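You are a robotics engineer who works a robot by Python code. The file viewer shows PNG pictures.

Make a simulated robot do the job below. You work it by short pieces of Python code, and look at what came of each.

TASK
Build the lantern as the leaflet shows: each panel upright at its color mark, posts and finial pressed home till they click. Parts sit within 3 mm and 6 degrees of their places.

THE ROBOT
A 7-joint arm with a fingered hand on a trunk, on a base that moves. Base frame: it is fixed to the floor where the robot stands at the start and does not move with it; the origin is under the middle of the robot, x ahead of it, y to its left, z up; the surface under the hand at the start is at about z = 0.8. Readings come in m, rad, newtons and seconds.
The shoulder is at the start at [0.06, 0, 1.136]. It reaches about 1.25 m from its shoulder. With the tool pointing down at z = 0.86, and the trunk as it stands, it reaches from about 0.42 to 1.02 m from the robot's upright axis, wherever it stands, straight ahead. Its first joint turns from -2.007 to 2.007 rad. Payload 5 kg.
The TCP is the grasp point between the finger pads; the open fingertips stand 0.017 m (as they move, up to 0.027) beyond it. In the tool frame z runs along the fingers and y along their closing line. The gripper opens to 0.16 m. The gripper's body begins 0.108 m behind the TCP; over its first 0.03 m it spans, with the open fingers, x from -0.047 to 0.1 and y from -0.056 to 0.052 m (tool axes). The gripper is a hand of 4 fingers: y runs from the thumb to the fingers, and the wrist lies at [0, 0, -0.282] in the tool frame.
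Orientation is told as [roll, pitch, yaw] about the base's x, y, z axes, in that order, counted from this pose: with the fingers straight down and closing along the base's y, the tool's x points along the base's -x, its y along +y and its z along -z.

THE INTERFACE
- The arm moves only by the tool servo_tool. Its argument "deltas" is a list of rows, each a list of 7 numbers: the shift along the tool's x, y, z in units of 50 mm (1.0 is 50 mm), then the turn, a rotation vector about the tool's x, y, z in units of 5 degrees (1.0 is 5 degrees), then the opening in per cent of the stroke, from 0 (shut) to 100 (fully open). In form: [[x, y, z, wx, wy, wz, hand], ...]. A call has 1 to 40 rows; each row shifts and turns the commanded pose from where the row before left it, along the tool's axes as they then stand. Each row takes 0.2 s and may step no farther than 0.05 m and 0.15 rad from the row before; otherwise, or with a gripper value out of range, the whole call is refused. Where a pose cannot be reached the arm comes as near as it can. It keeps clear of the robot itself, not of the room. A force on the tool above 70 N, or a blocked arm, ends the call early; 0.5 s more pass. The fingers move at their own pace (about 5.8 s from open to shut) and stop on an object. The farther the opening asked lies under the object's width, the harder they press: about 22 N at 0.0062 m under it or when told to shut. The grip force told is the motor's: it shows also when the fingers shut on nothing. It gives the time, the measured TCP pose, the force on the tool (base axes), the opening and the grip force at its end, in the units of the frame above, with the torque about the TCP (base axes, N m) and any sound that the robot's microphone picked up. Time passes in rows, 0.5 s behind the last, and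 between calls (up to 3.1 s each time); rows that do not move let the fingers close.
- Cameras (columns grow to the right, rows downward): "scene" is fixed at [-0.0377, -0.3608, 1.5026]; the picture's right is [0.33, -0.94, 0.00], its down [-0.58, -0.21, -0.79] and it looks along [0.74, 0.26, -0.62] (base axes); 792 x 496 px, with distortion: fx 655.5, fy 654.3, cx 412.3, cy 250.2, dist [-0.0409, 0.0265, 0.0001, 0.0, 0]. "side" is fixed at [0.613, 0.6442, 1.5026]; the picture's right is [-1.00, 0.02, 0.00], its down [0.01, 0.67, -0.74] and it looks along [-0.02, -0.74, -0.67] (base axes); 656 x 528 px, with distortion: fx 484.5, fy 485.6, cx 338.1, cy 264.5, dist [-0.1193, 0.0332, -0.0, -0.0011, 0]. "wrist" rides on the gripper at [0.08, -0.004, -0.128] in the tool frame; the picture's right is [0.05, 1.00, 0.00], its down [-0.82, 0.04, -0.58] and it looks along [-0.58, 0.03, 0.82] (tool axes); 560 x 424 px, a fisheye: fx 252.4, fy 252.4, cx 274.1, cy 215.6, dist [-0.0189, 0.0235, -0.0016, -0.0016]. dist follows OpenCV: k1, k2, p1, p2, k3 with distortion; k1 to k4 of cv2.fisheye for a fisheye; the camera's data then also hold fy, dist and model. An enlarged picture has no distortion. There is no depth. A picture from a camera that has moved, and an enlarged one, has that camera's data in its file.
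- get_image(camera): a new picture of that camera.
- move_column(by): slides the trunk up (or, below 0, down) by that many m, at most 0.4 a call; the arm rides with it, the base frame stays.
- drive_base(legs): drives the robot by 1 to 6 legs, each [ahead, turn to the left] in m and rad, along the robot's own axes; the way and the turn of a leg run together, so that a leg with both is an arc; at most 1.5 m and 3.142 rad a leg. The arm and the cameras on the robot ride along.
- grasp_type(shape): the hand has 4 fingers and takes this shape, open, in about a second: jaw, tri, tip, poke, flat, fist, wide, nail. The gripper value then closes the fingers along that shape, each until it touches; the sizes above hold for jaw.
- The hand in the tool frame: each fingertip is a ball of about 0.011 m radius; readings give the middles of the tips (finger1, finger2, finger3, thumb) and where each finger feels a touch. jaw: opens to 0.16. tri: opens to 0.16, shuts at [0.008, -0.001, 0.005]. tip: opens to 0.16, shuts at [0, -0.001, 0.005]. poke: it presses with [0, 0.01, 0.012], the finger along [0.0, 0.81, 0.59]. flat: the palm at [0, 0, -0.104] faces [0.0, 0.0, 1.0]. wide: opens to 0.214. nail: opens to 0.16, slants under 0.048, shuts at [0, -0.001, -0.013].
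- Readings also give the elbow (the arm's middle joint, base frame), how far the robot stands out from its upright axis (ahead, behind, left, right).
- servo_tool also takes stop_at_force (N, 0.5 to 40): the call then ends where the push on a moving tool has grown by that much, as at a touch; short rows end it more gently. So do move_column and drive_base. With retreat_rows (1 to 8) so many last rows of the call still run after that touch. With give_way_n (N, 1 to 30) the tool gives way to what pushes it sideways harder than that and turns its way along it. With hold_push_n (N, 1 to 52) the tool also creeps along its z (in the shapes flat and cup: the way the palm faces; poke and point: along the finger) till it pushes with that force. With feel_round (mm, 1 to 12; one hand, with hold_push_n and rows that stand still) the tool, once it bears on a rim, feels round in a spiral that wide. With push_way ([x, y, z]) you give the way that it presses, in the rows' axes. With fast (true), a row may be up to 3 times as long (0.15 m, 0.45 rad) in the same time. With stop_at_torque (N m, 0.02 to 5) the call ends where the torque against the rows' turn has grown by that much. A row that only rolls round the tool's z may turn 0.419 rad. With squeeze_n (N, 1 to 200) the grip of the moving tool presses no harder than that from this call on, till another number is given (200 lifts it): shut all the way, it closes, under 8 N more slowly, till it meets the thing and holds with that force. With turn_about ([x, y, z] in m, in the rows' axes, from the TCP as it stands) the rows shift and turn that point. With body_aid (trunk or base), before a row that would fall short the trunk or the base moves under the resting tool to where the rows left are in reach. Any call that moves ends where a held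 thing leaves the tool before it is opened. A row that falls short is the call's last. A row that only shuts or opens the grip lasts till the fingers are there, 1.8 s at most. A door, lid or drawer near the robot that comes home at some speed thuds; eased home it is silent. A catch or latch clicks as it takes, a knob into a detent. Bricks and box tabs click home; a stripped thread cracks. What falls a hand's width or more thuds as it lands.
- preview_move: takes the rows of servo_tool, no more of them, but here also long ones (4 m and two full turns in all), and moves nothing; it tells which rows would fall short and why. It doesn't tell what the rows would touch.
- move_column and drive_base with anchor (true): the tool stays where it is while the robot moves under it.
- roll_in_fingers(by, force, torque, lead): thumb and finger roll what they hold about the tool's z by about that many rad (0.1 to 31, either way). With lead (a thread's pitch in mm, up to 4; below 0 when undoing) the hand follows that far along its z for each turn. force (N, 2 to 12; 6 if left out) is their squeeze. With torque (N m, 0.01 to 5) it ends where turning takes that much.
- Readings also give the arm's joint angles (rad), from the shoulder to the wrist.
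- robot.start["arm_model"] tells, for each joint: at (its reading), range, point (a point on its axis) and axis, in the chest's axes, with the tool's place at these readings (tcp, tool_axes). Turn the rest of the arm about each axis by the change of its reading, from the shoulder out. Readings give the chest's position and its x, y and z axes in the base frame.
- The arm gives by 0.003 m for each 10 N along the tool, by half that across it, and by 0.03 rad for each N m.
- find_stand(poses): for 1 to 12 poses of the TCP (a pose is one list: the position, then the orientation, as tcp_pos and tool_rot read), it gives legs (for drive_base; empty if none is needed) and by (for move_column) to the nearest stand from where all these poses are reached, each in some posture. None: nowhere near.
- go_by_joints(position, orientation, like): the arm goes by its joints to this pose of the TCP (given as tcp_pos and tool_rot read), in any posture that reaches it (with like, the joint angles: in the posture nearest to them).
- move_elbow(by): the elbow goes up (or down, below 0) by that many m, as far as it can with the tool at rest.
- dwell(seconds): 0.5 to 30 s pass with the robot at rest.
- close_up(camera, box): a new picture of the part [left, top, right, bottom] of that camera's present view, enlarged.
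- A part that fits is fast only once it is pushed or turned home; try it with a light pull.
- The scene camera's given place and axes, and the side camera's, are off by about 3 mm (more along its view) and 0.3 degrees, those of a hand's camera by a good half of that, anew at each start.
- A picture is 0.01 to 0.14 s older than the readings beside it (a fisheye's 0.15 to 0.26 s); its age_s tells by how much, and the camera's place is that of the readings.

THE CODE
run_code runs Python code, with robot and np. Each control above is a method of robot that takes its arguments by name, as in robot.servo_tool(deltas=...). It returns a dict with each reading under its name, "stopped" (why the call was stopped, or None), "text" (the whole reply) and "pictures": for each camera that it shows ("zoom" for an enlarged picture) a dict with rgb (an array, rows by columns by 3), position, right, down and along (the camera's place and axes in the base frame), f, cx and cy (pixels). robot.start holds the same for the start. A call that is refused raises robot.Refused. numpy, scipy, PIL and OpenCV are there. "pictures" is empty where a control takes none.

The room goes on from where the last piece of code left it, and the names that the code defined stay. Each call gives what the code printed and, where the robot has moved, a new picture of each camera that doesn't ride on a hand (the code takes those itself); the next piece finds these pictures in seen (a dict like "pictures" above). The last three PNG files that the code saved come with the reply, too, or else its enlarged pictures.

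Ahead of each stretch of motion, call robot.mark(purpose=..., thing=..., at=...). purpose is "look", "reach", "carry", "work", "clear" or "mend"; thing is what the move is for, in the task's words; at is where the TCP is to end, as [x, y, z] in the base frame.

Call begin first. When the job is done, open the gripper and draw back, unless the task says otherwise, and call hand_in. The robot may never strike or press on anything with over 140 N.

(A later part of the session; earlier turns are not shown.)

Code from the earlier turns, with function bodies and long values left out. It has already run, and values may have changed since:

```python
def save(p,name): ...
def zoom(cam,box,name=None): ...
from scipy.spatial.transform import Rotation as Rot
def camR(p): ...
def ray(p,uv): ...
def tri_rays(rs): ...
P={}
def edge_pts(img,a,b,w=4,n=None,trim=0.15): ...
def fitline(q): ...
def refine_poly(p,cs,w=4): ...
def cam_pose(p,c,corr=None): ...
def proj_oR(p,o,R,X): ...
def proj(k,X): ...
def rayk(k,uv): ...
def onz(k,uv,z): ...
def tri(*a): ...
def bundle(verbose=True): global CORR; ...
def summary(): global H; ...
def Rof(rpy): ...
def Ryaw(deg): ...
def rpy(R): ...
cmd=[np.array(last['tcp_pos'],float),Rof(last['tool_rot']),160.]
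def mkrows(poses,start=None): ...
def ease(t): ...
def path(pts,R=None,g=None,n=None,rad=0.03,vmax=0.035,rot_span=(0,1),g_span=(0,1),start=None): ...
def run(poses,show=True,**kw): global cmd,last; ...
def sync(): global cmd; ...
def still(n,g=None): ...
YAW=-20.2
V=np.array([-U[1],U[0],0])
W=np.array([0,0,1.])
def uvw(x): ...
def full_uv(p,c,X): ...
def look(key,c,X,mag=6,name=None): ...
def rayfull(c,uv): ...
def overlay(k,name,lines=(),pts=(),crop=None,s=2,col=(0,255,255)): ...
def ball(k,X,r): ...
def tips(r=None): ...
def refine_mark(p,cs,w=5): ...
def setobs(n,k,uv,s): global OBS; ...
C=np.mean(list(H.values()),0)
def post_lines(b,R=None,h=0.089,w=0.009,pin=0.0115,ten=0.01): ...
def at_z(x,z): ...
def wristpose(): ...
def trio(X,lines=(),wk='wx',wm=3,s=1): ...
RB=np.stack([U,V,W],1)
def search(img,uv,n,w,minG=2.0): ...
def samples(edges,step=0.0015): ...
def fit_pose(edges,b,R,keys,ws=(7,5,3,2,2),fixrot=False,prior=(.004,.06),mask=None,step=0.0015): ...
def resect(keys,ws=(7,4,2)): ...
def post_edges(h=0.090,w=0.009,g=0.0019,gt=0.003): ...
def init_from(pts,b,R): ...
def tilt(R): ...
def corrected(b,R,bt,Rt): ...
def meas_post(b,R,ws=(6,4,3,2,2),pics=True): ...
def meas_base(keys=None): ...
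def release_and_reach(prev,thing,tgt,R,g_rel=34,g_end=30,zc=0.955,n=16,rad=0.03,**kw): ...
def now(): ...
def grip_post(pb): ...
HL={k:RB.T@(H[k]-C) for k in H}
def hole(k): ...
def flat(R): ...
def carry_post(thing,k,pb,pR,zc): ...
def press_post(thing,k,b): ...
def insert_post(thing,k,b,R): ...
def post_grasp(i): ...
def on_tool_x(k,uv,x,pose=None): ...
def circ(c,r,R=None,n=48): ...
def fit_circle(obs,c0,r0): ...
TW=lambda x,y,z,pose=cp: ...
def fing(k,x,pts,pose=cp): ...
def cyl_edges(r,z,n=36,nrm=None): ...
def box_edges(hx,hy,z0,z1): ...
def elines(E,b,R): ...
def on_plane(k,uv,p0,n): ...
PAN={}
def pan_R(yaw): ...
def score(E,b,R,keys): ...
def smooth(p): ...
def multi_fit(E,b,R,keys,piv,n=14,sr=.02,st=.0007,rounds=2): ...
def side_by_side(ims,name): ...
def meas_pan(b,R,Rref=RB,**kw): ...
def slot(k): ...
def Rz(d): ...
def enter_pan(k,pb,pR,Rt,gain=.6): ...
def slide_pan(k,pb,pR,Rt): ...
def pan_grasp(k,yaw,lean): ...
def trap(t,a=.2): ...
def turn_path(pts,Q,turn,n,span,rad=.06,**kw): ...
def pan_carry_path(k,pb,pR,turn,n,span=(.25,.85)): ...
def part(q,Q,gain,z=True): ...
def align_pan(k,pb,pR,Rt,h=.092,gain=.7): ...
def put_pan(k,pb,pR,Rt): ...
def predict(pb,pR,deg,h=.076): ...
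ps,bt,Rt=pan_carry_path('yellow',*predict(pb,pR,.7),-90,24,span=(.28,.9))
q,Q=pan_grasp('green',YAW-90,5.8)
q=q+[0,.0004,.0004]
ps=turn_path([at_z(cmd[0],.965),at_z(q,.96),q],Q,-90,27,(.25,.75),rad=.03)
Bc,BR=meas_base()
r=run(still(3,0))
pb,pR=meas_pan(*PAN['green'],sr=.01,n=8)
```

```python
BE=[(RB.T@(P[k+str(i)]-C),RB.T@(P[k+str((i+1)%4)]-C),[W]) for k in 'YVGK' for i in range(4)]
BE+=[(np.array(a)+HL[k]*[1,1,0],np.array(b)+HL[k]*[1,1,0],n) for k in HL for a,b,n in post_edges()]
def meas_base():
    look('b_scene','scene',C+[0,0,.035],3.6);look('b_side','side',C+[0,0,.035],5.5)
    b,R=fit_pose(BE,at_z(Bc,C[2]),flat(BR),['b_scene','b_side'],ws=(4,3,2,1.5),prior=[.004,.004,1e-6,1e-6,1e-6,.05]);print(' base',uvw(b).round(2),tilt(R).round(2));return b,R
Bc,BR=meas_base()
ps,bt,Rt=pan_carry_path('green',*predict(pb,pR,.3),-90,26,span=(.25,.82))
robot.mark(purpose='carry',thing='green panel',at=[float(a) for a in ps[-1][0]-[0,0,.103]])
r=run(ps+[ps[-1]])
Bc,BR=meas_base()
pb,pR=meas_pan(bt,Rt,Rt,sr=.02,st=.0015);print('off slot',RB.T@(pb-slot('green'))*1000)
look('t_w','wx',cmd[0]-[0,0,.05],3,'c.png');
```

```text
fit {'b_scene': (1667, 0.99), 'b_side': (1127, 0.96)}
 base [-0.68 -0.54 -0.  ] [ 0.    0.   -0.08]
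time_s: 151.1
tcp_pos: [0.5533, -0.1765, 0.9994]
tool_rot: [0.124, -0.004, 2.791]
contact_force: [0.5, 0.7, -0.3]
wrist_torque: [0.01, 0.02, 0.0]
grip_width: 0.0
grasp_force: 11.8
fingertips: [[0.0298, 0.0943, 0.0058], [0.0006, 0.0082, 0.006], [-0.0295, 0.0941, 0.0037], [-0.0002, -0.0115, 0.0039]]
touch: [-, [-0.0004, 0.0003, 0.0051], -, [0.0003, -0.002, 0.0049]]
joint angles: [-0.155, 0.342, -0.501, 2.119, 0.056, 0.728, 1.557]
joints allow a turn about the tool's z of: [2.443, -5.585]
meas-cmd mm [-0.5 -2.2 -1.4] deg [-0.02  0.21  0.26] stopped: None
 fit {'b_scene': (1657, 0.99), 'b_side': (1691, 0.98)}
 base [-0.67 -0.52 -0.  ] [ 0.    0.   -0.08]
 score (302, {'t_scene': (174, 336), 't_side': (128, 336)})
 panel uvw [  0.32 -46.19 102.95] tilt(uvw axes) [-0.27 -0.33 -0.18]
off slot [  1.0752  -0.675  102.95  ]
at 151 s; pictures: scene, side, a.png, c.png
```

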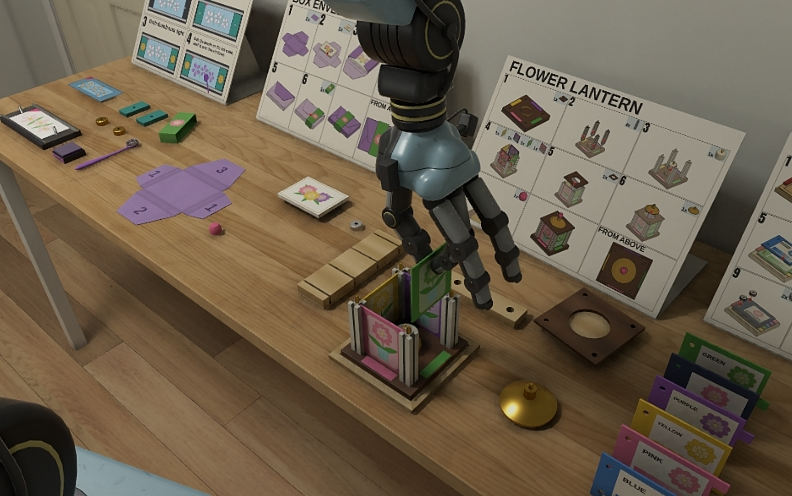

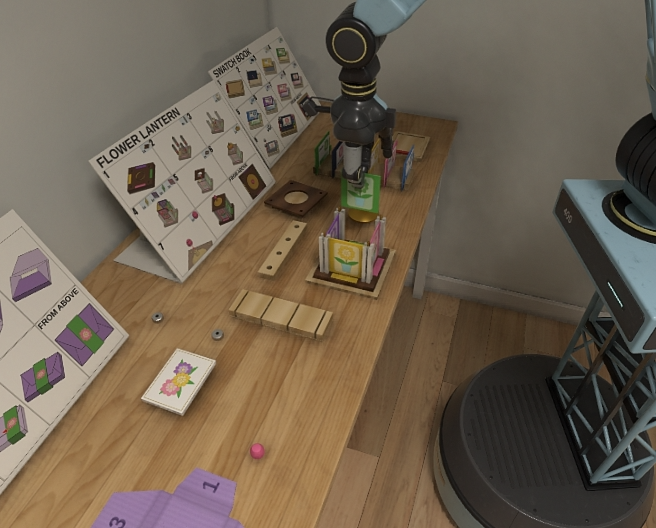

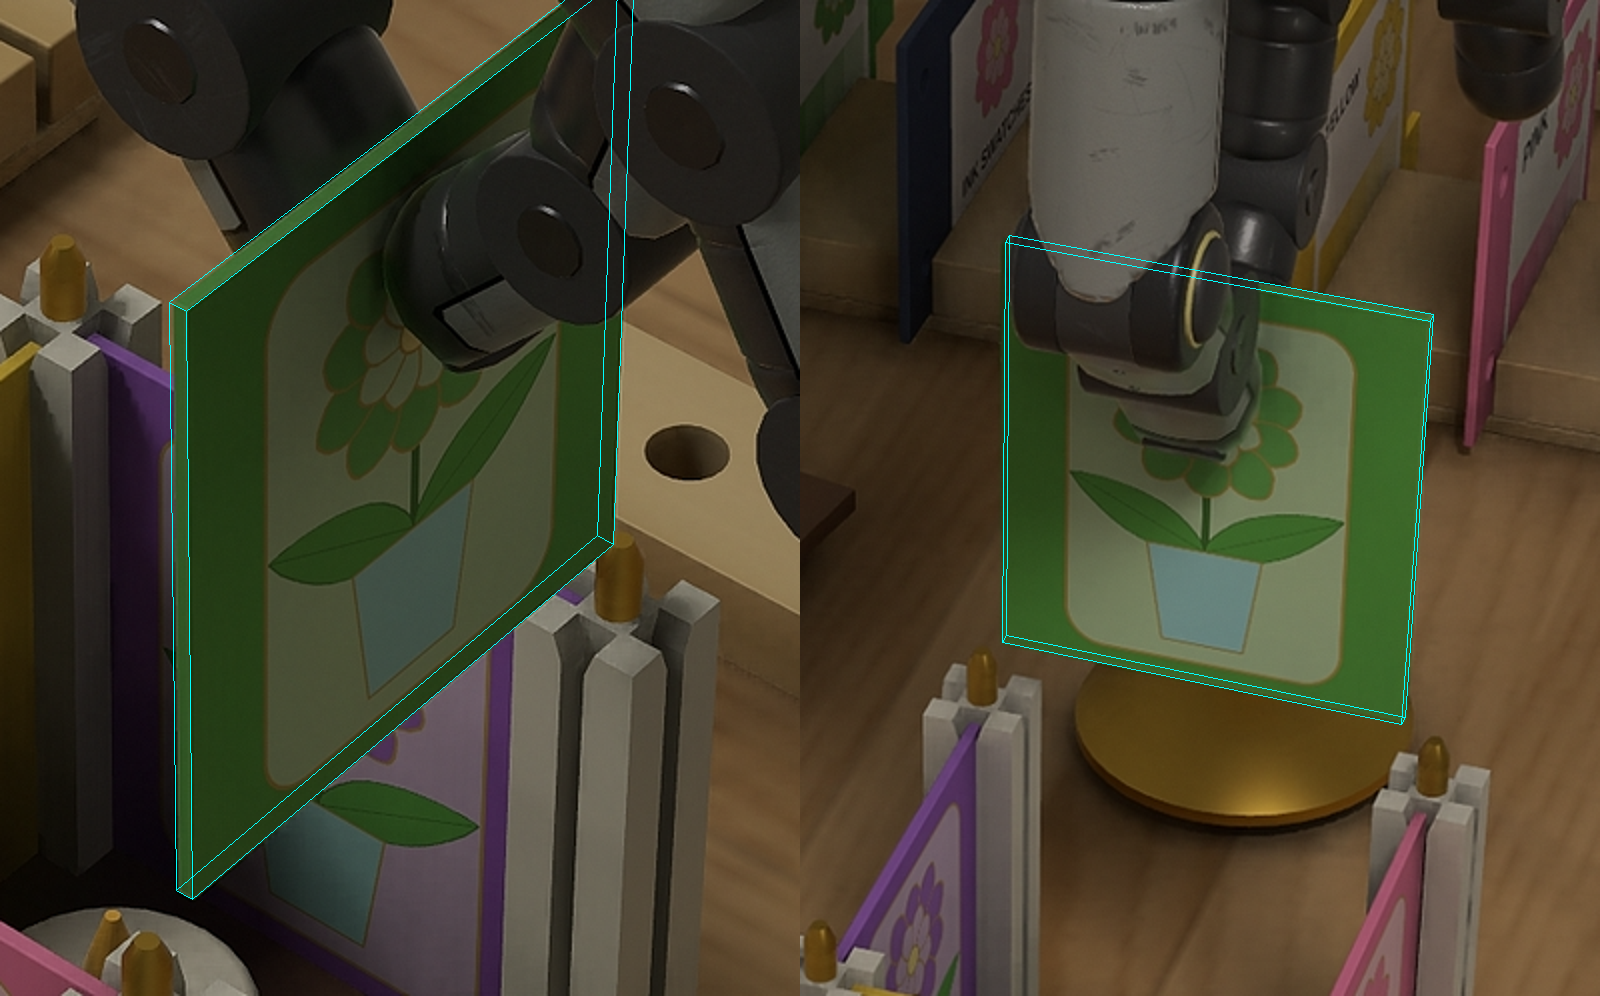

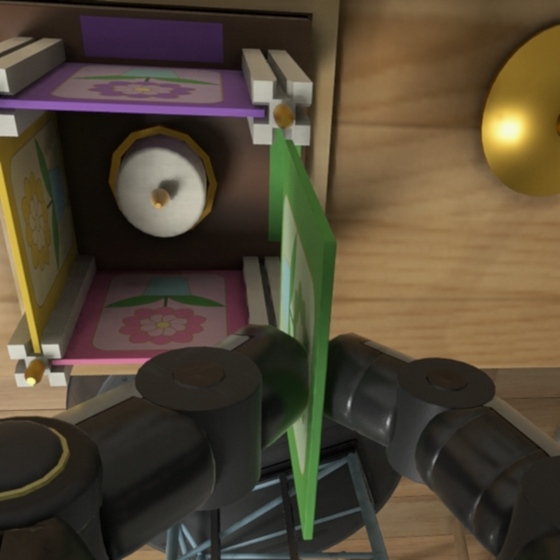

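```python
pb,pR=put_pan('green',pb,pR,Rt)
look('t_w','wx',cmd[0]-[0,0,.01],2.5,'c.png');
```

```text
meas-cmd mm [-0.7 -1.  -1. ] deg [-0.34  0.07  0.3 ] stopped: None
 score (319, {'t_scene': (164, 336), 't_side': (155, 336)})
 panel uvw [ -1.76 -46.95  91.92] tilt(uvw axes) [-0.87  0.17 -0.06]
 off slot [-1.01 -1.43 91.92] [0.5, 0.3, -0.5]
at 152 s; pictures: scene, side, a.png, c.png
```

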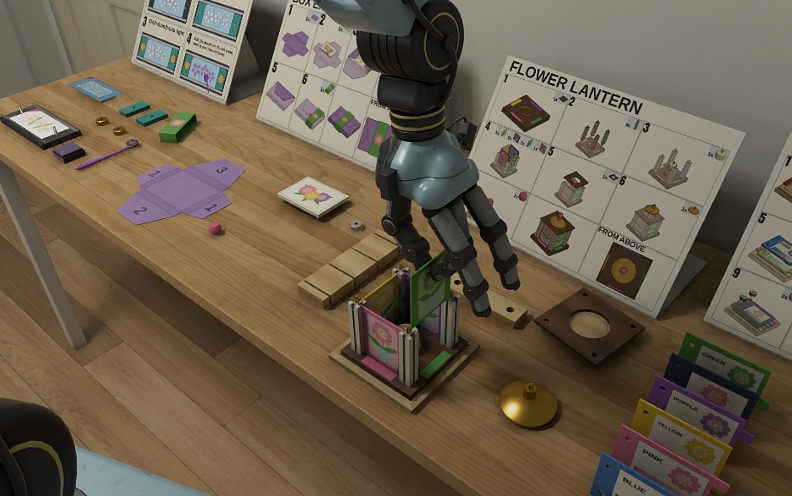

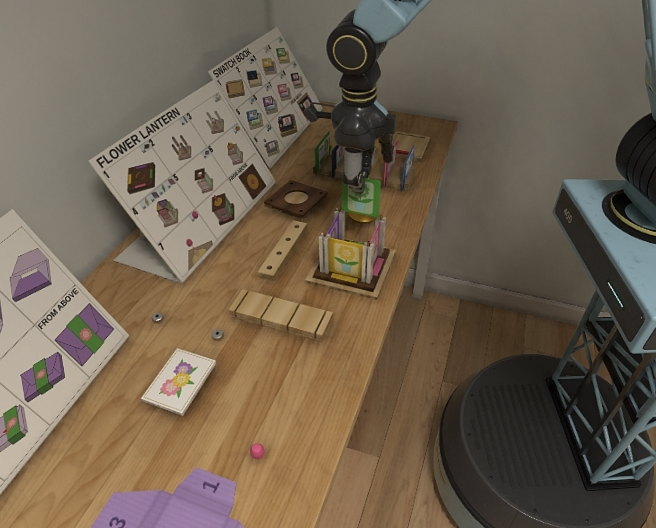

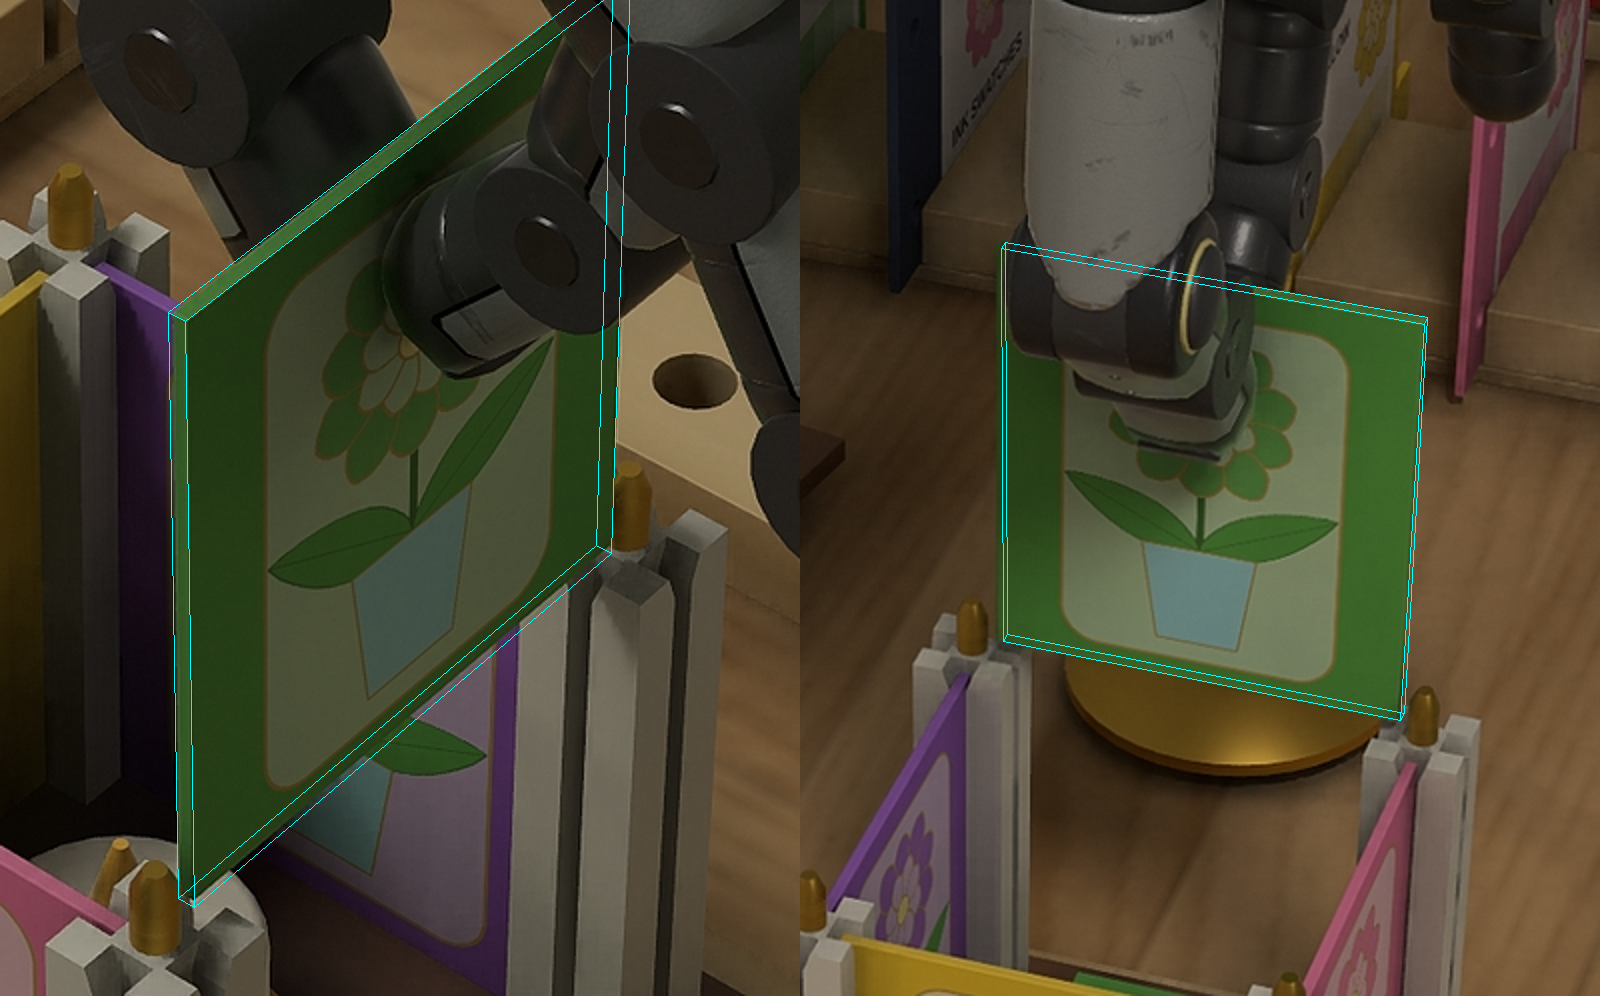

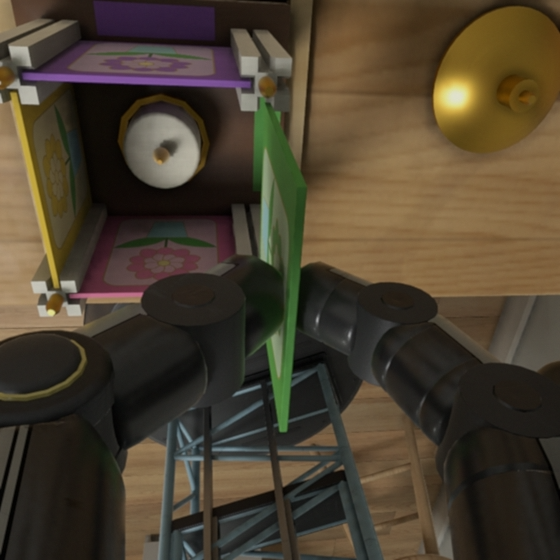

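```python
res=[]
for i in range(3):
    b,R=meas_pan(slot('green')+[0,0,.0922]+np.random.normal(0,.0004,3),Rt,Rt,sr=.008,n=20);print(' off slot',(RB.T@(b-slot('green'))*1000).round(2));res.append((b,R))
look('t_w','wx',hole('PG')+[0,0,.09],6,'c.png');
```

```text
score (323, {'t_scene': (163, 336), 't_side': (160, 336)})
 panel uvw [ -1.7  -46.9   91.97] tilt(uvw axes) [-0.84  0.11 -0.03]
 off slot [-0.95 -1.39 91.97]
 score (320, {'t_scene': (188, 336), 't_side': (132, 336)})
 panel uvw [ -1.08 -46.12  92.24] tilt(uvw axes) [-0.25 -0.24 -0.25]
 off slot [-0.33 -0.61 92.24]
 score (318, {'t_scene': (196, 336), 't_side': (122, 336)})
 panel uvw [ -0.81 -46.14  92.29] tilt(uvw axes) [-0.29 -0.43 -0.15]
 off slot [-0.06 -0.63 92.29]
at 152 s; pictures: a.png, c.png
```

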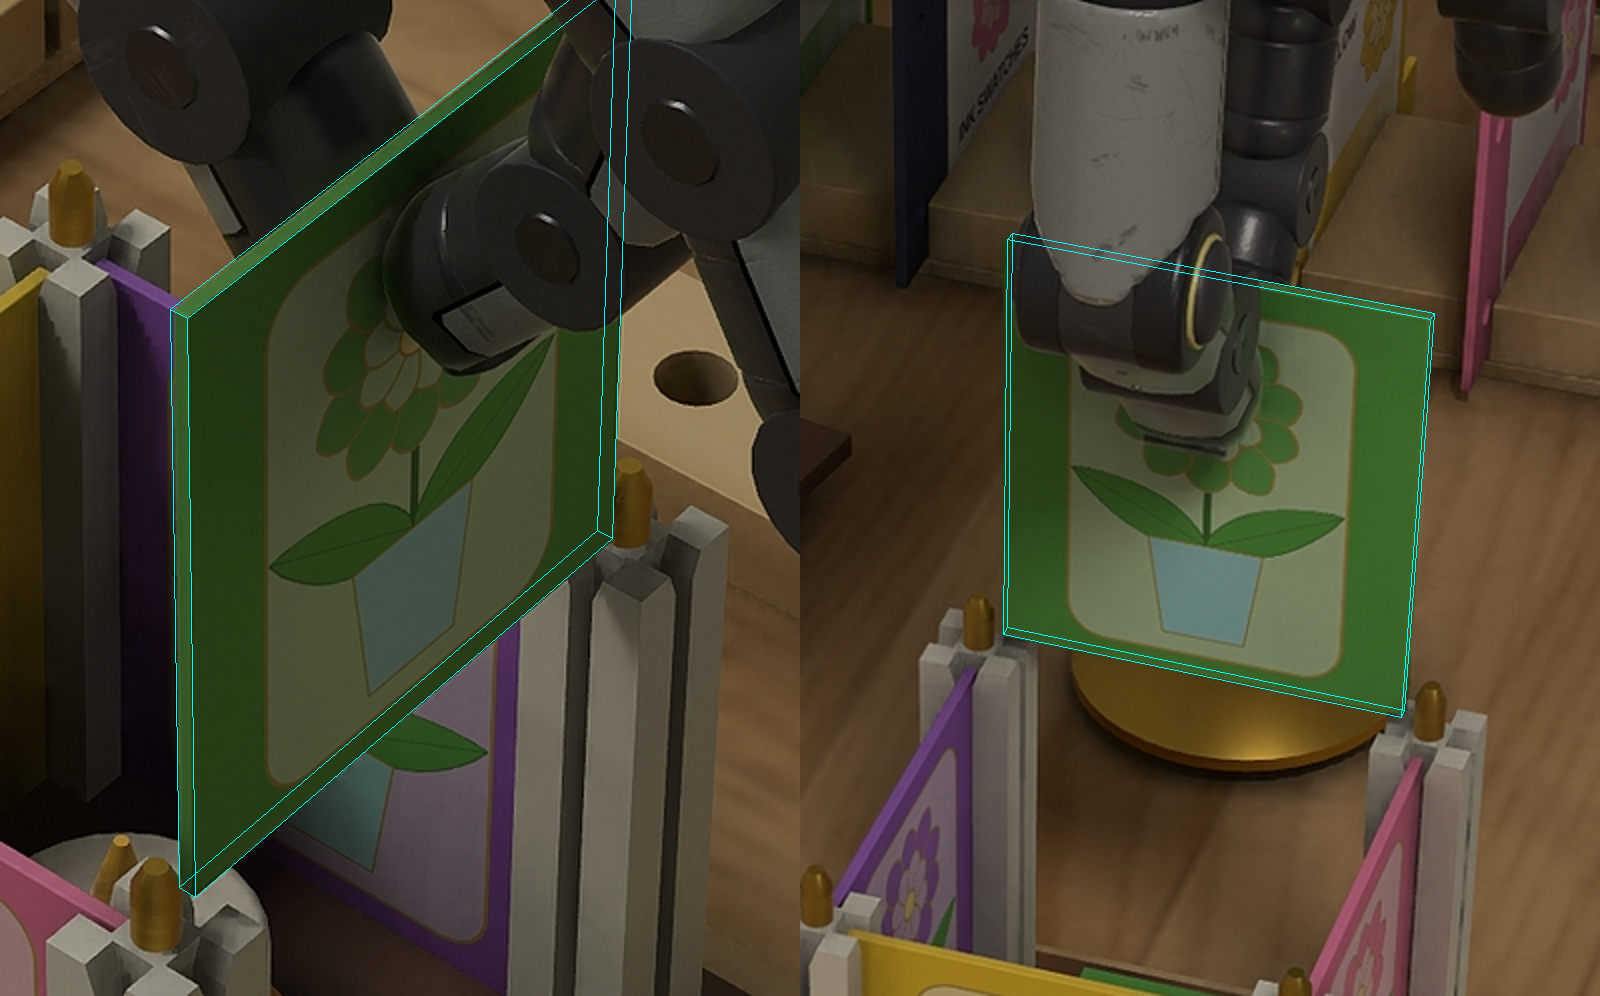

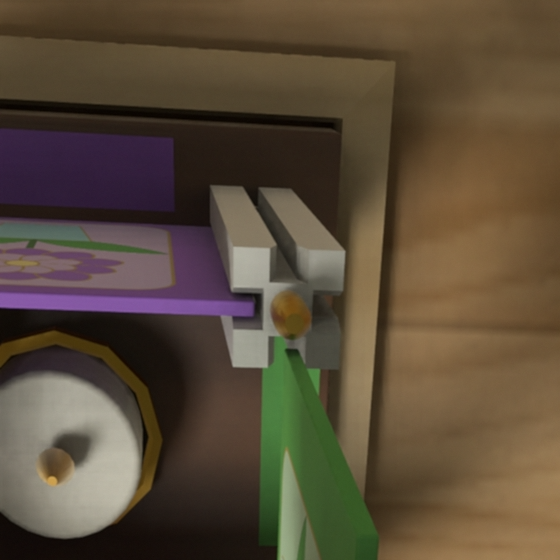

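```python
pb,pR=res[1]
pb,pR,ok=enter_pan('green',pb,pR,Rt)
if ok: pb,pR=slide_pan('green',pb,pR,Rt)
look('t_w','wx',cmd[0]-[0,0,.01],2.5,'c.png');
```

```text
meas-cmd mm [ 0.  -2.  -1.7] deg [-0.12  0.09  0.09] stopped: None
 score (320, {'t_scene': (175, 336), 't_side': (145, 336)})
 panel uvw [ -0.8  -45.34  78.88] tilt(uvw axes) [ 0.08 -0.16 -0.1 ]
 off slot [-0.05  0.17 78.88] [-0.4, 0.4, -1.7]
 pinch off [-0.2579  0.0693  0.    ]
time_s: 157.3
tcp_pos: [0.553, -0.1752, 0.8958]
tool_rot: [0.119, -0.008, 2.793]
contact_force: [0.4, -0.6, -0.5]
wrist_torque: [-0.04, 0.04, -0.04]
grip_width: 0.0
grasp_force: 12.3
fingertips: [[0.0298, 0.0943, 0.0058], [0.0006, 0.0082, 0.006], [-0.0295, 0.0941, 0.0037], [-0.0002, -0.0115, 0.0039]]
touch: [-, [0.0008, -0.0001, 0.005], -, [0.0005, -0.0021, 0.0049]]
joint angles: [-0.058, 0.511, -0.398, 2.162, 0.147, 0.524, 1.497]
joints allow a turn about the tool's z of: [2.443, -5.585]
meas-cmd mm [-1.  -1.1 -0.6] deg [-0.12  0.09  0.09] stopped: None
 score (315, {'t_scene': (174, 336), 't_side': (141, 336)})
 panel uvw [ -2.56 -44.86  -0.9 ] tilt(uvw axes) [0.16 0.32 0.13]
 off slot [-1.81  0.65 -0.9 ]
at 157 s; pictures: scene, side, a.png, c.png
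```

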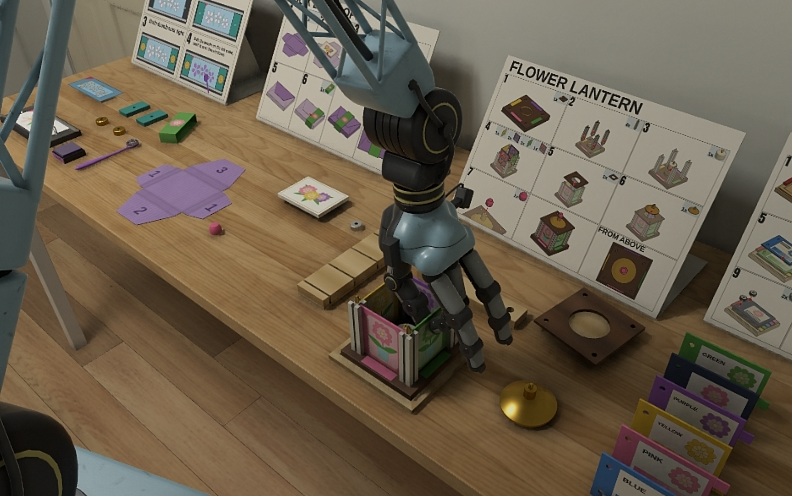

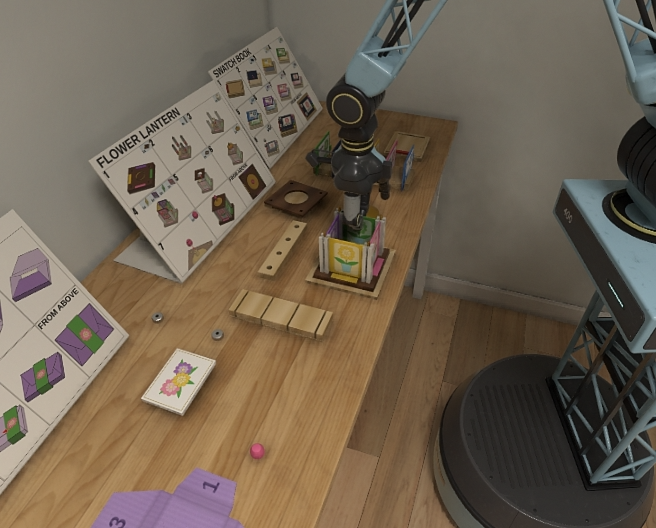

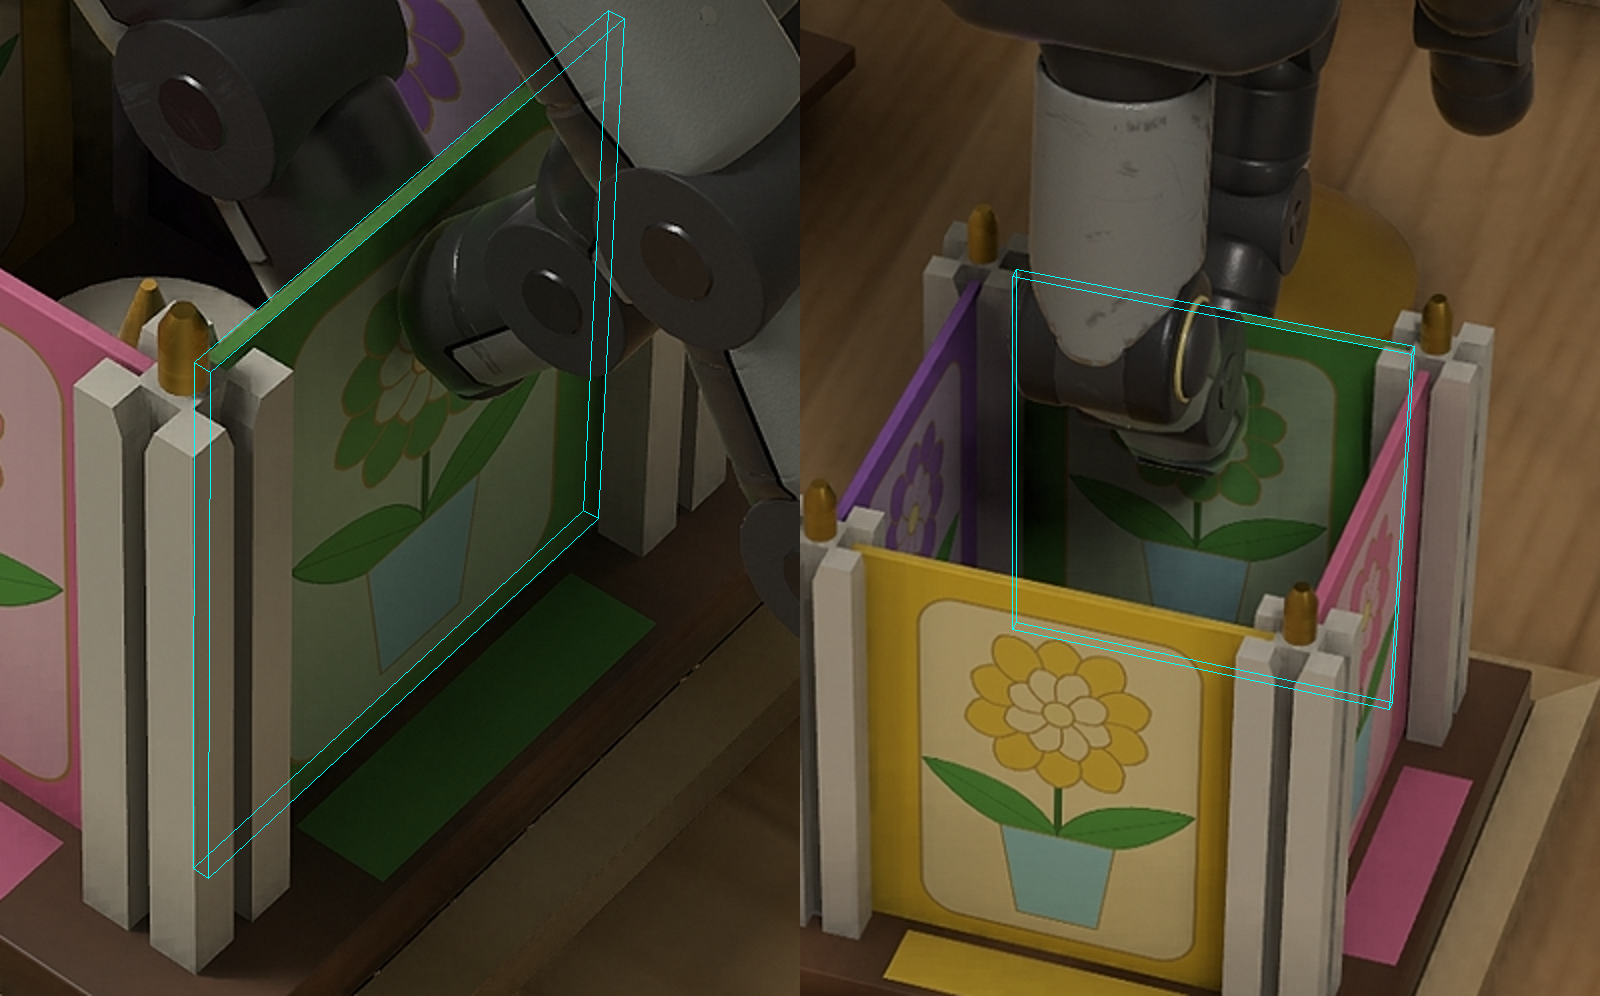

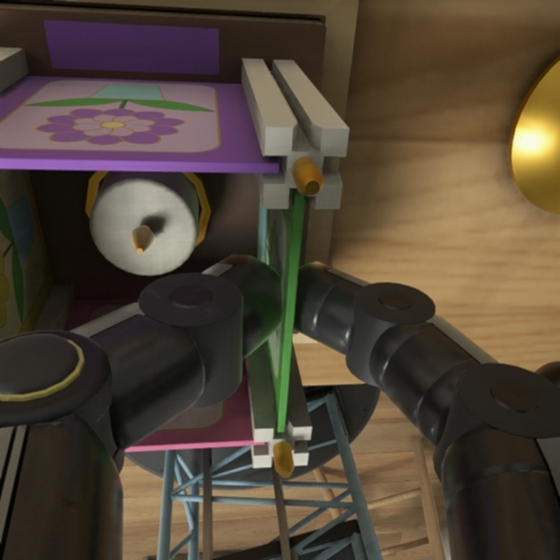

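```python
tc=np.mean([P['th%d'%i] for i in(1,2,3,4)],0);d=P['th3']-P['th2']+P['th4']-P['th1'];ty=np.degrees(np.arctan2(d[1],d[0]));print(tc,uvw(tc),ty,[np.linalg.norm(P['tc%d'%i]-P['tc%d'%(i%4+1)]) for i in(1,2,3,4)])
def top_edges(hw=.0578,th=.005,rh=.0035,rc=.025):
    E=box_edges(hw,hw,-th,0)
    for sx in(-1,1):
        for sy in(-1,1):
            c=circ(np.array([sx*.045,sy*.045,0]),rh,n=12);E+=[(a,b,[W]) for a,b in zip(c[:-1],c[1:])]
    c=circ(np.zeros(3),rc,n=36);E+=[(a,b,[W]) for a,b in zip(c[:-1],c[1:])]
    return E
look('tp_s','scene',tc,5.5)
for hw,th,rh,rc in[(.0578,.005,.0035,.025),(.058,.005,.0035,.026),(.058,.005,.0035,.027),(.058,.006,.0033,.028),(.058,.004,.0037,.0265)]:
    E=top_edges(hw,th,rh,rc);b,R=fit_pose(E,tc,Rz(ty),['tp_s','top_d','w0_top'],ws=(3,2,1.5));print(hw,th,rh,rc,uvw(b),tilt(R),score(E,b,R,['tp_s','top_d','w0_top'])[0])
TE=top_edges(.058,.005,.0035,.027);tb,tR=fit_pose(TE,tc,Rz(ty),['tp_s','top_d'],ws=(3,2,1.5))
overlay('tp_s','a.png',elines(TE,tb,tR),s=2)
for a,b in [((686,333),(315,149))]:
    x,e=tri_rays([rayfull('scene',a),rayfull('side',b)]);print('swatch',uvw(x),e[0])
```

```text
[ 0.6997 -0.3757  0.8195] [ 206.5396 -183.9319    2.6268] -31.434292118233643 [np.float64(0.11487672923304196), np.float64(0.11551405534253512), np.float64(0.11543803861103544), np.float64(0.11544492634636096)]
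 fit {'tp_s': (394, 0.73), 'top_d': (467, 0.92), 'w0_top': (464, 0.93)}
0.0578 0.005 0.0035 0.025 [ 206.5485 -184.0825    2.4878] [ -0.1406  -0.1215 -11.3565] 1055
 fit {'tp_s': (419, 0.79), 'top_d': (491, 0.93), 'w0_top': (496, 0.81)}
0.058 0.005 0.0035 0.026 [ 206.6334 -183.9552    2.4889] [ -0.0571   0.0847 -11.2943] 1100
 fit {'tp_s': (414, 0.8), 'top_d': (507, 0.9), 'w0_top': (483, 0.82)}
0.058 0.005 0.0035 0.027 [ 206.633  -183.9456    2.488 ] [ -0.0617   0.0859 -11.3003] 1098
 fit {'tp_s': (384, 0.77), 'top_d': (460, 0.85), 'w0_top': (357, 0.89)}
0.058 0.006 0.0033 0.028 [ 206.625  -183.8345    2.5868] [ -0.0964   0.1514 -11.3546] 938
 fit {'tp_s': (347, 0.88), 'top_d': (405, 0.97), 'w0_top': (364, 0.89)}
0.058 0.004 0.0037 0.0265 [ 206.6084 -183.9315    2.5594] [ -0.0576   0.1126 -11.3069] 986
 fit {'tp_s': (431, 0.87), 'top_d': (510, 0.9)}
swatch [ 203.994  -315.1801   68.6101] 0.1884993653304655
at 157 s; pictures: a.png
```

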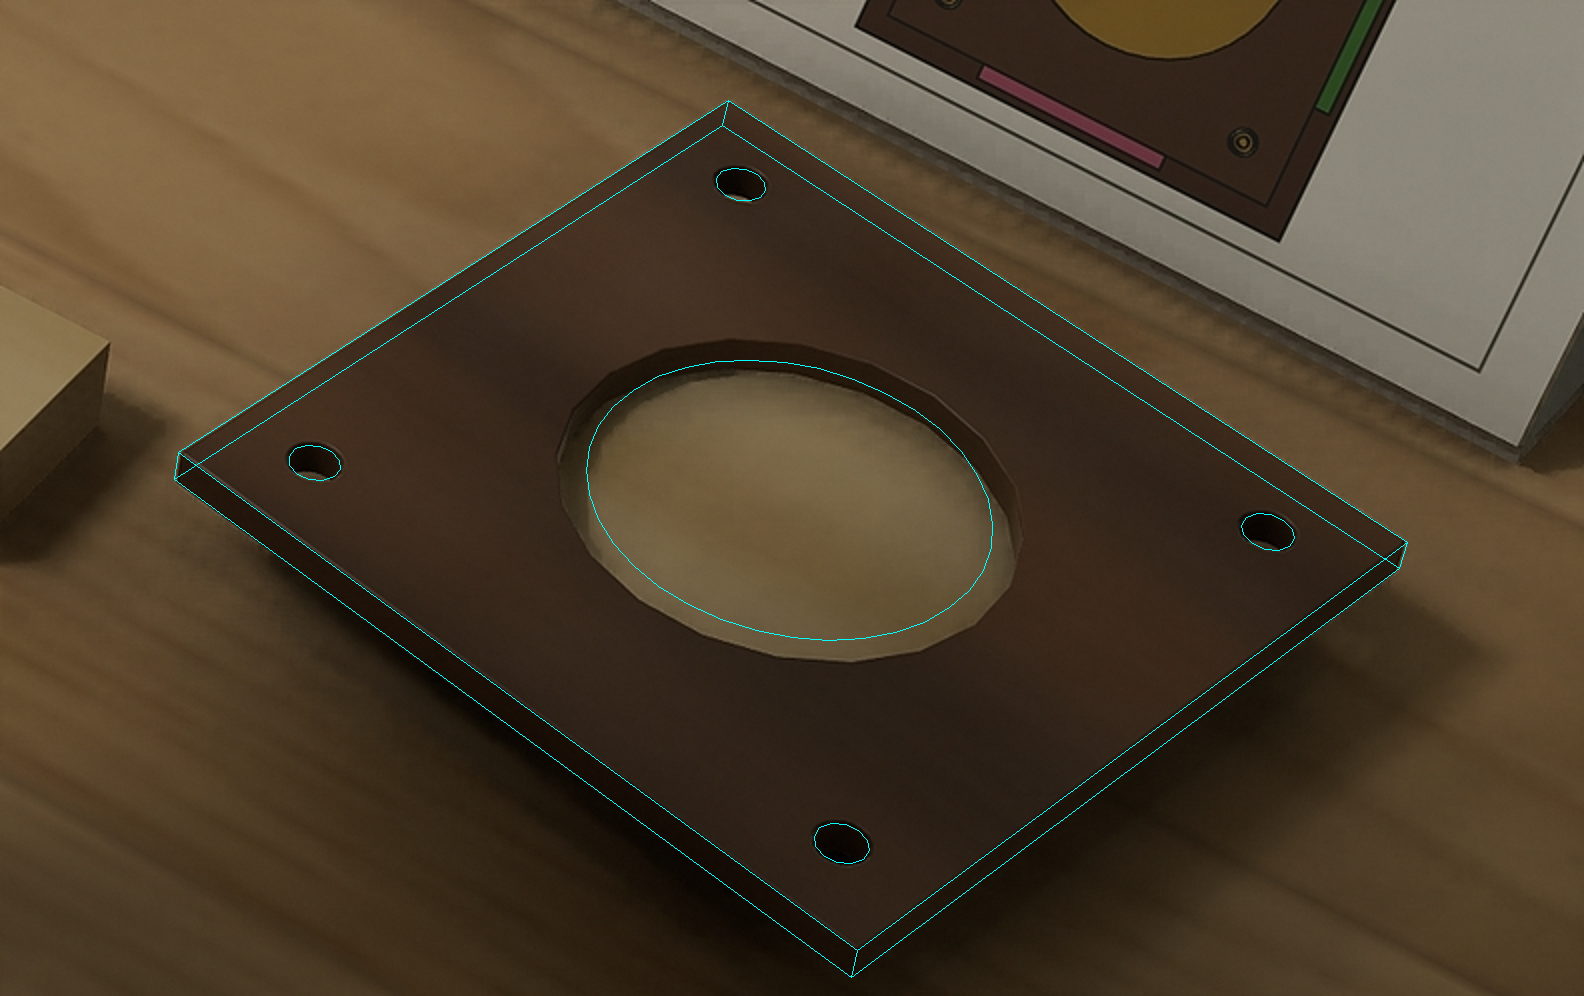

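```python
TE=top_edges(.058,.005,.0037,.031);tb,tR=fit_pose(TE,tb,tR,['tp_s','top_d'],ws=(3,2,1.5));print(uvw(tb),tilt(tR))
Q=Ryaw(YAW+tilt(tR)[2]-180);Q=Rot.from_rotvec(-np.radians(1.1)*Q[:,0]).as_matrix()@Q
q=tb-[0,0,.0025]-Q@np.array([0,0,.005])+[.0003,.001,.0007]
robot.mark(purpose='clear',thing='green panel',at=[float(a) for a in at_z(cmd[0],.965)])
run(still(1,17),show=False)
robot.mark(purpose='reach',thing='top plate',at=[float(a) for a in q])
ps=path([at_z(cmd[0],.975),at_z(q,.96),at_z(q,.92)],R=Q,g=110,n=21,rad=.035,rot_span=(.3,.9),g_span=(.22,1))
r=run(ps,show=False)
last=robot.grasp_type(shape='jaw');cmd[2]=160.;print(last['fingertips'],last['stopped'])
ps=path([q],g=134,n=9,g_span=(0,.6));r=run(ps+[ps[-1]])
print((now()[0]-q)*1000,[uvw(x).round(1) for x in tips()])
for c,n in [('scene','a.png'),('side','b.png')]:
    look('t_'+c,c,tb,4.5);overlay('t_'+c,n,elines(TE,tb,tR),s=1)
save(robot.get_image(camera='wrist')['pictures']['wrist'],'c.png')
```

```text
fit {'tp_s': (563, 0.81), 'top_d': (567, 0.95)}
[ 206.5708 -183.8467    2.5912] [ -0.1007   0.0839 -11.3807]
meas-cmd mm [-0.8 -1.1 -0.7] deg [-0.12  0.09  0.09] stopped: None
meas-cmd mm [ 0.3 -0.5 -1.6] deg [ 0.01 -0.01  0.03] stopped: None
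[[0.0303, 0.0924, 0.0056], [-0.0002, 0.0887, 0.0078], [-0.0294, 0.0923, 0.0066], [-0.0003, -0.0912, 0.005]] None
time_s: 166.8
tcp_pos: [0.7008, -0.3746, 0.822]
tool_rot: [0.019, 0.0, 2.591]
contact_force: [1.3, 0.1, 0.1]
wrist_torque: [-0.03, 0.04, 0.05]
grip_width: 0.1347
grasp_force: 0.1
fingertips: [[0.0304, 0.0774, 0.0076], [0.0002, 0.0773, 0.0074], [-0.0295, 0.0766, 0.0069], [-0.0003, -0.0798, 0.0053]]
joint angles: [0.291, 0.901, -0.344, 1.562, 0.372, 0.744, 1.332]
joints allow a turn about the tool's z of: [2.094, -5.236]
meas-cmd mm [ 0.7 -0.  -0.6] deg [ 0.01 -0.01  0.03] stopped: None
[ 0.4498 -0.3067 -0.7186] [array([ 221.8, -264.5,   -1. ]), array([ 192.2, -258.4,   -0.8]), array([ 163.2, -251.9,   -0.3]), array([ 222.6, -104.3,   -1.7])]
at 167 s; pictures: scene, side, a.png, b.png, c.png
```

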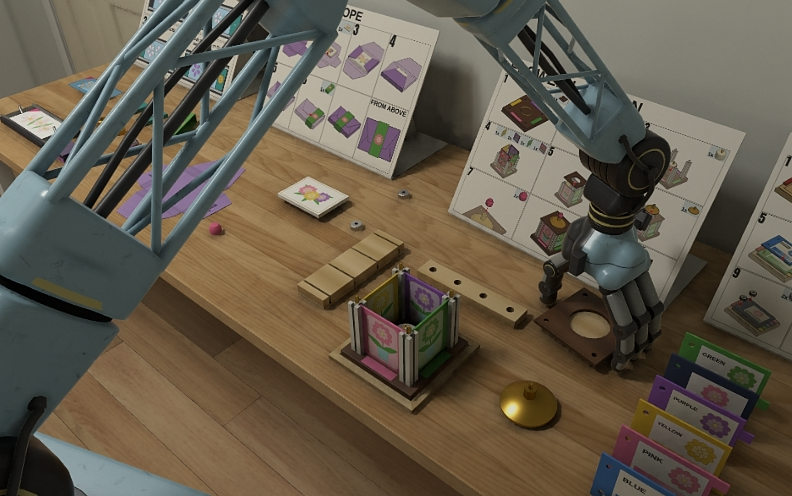

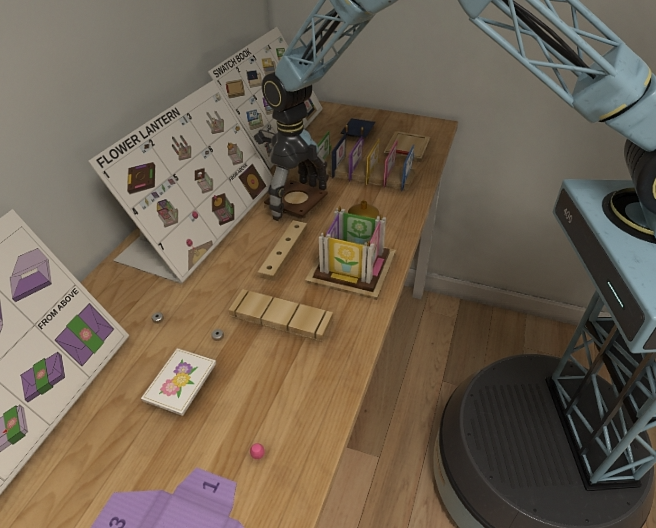

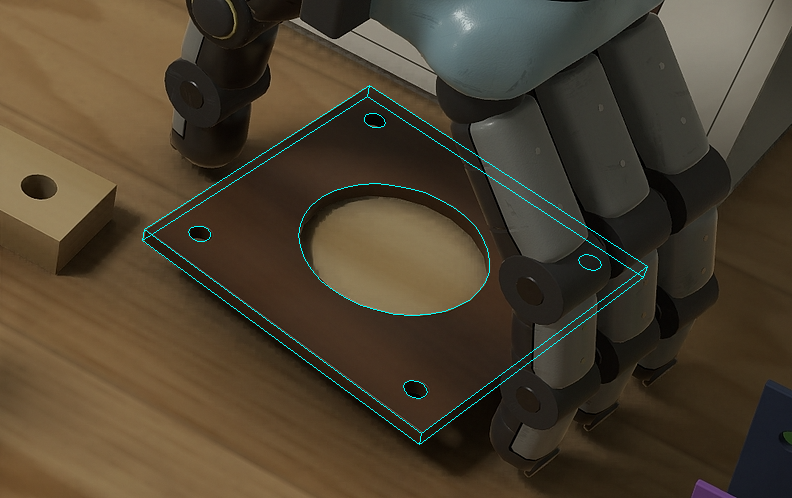

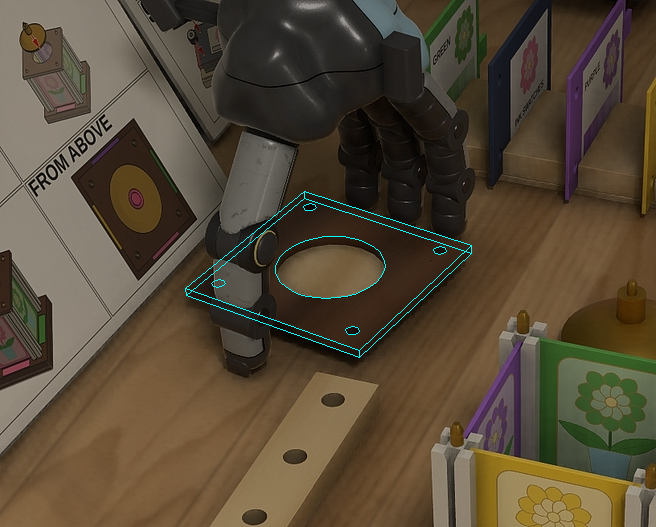

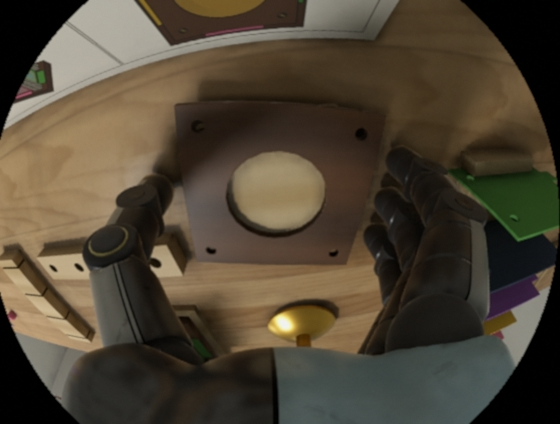

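```python
def meas_top(b,R,Rref,**kw):
    for c in('scene','side'): look('t_'+c,c,b,4 if c=='scene' else 6)
    b,R=multi_fit(TE,b,R,['t_scene','t_side'],np.zeros(3),**kw)
    print(' plate uvw',uvw(b).round(2),'tilt(uvw axes)',(RB.T@np.degrees(Rot.from_matrix(R@Rref.T).as_rotvec())).round(2))
    overlay('t_scene','a.png',elines(TE,b,R),s=2);overlay('t_side','b.png',elines(TE,b,R),s=2)
    return b,R
r=run(still(3,104),squeeze_n=14)
tb,tR=meas_top(tb,tR,RB,n=5,sr=.005)
```

```text
time_s: 168.4
tcp_pos: [0.7009, -0.375, 0.822]
tool_rot: [0.019, 0.0, 2.591]
contact_force: [-0.6, 0.5, -0.2]
mean force: [-0.11, -0.13, 0.33]
wrist_torque: [0.03, -0.01, -0.04]
grip_width: 0.1082
grasp_force: 14.3
fingertips: [[0.0299, 0.0625, 0.006], [0.0005, 0.0637, 0.0057], [-0.0297, 0.063, 0.0061], [-0.0003, -0.0706, 0.0054]]
touch: [[0.0305, 0.055, 0.0059], [0.0001, 0.0552, 0.006], [-0.0299, 0.0548, 0.0058], [0.0, -0.0612, 0.0036]]
joint angles: [0.293, 0.901, -0.344, 1.562, 0.372, 0.744, 1.33]
joints allow a turn about the tool's z of: [2.094, -5.236]
meas-cmd mm [ 0.8 -0.4 -0.6] deg [ 0.01 -0.01  0.03] stopped: None
 score (861, {'t_scene': (376, 675), 't_side': (485, 675)})
 plate uvw [ 207.4  -180.28    3.07] tilt(uvw axes) [ -0.58   0.02 -11.68]
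at 168 s; pictures: scene, side, a.png, b.png
```

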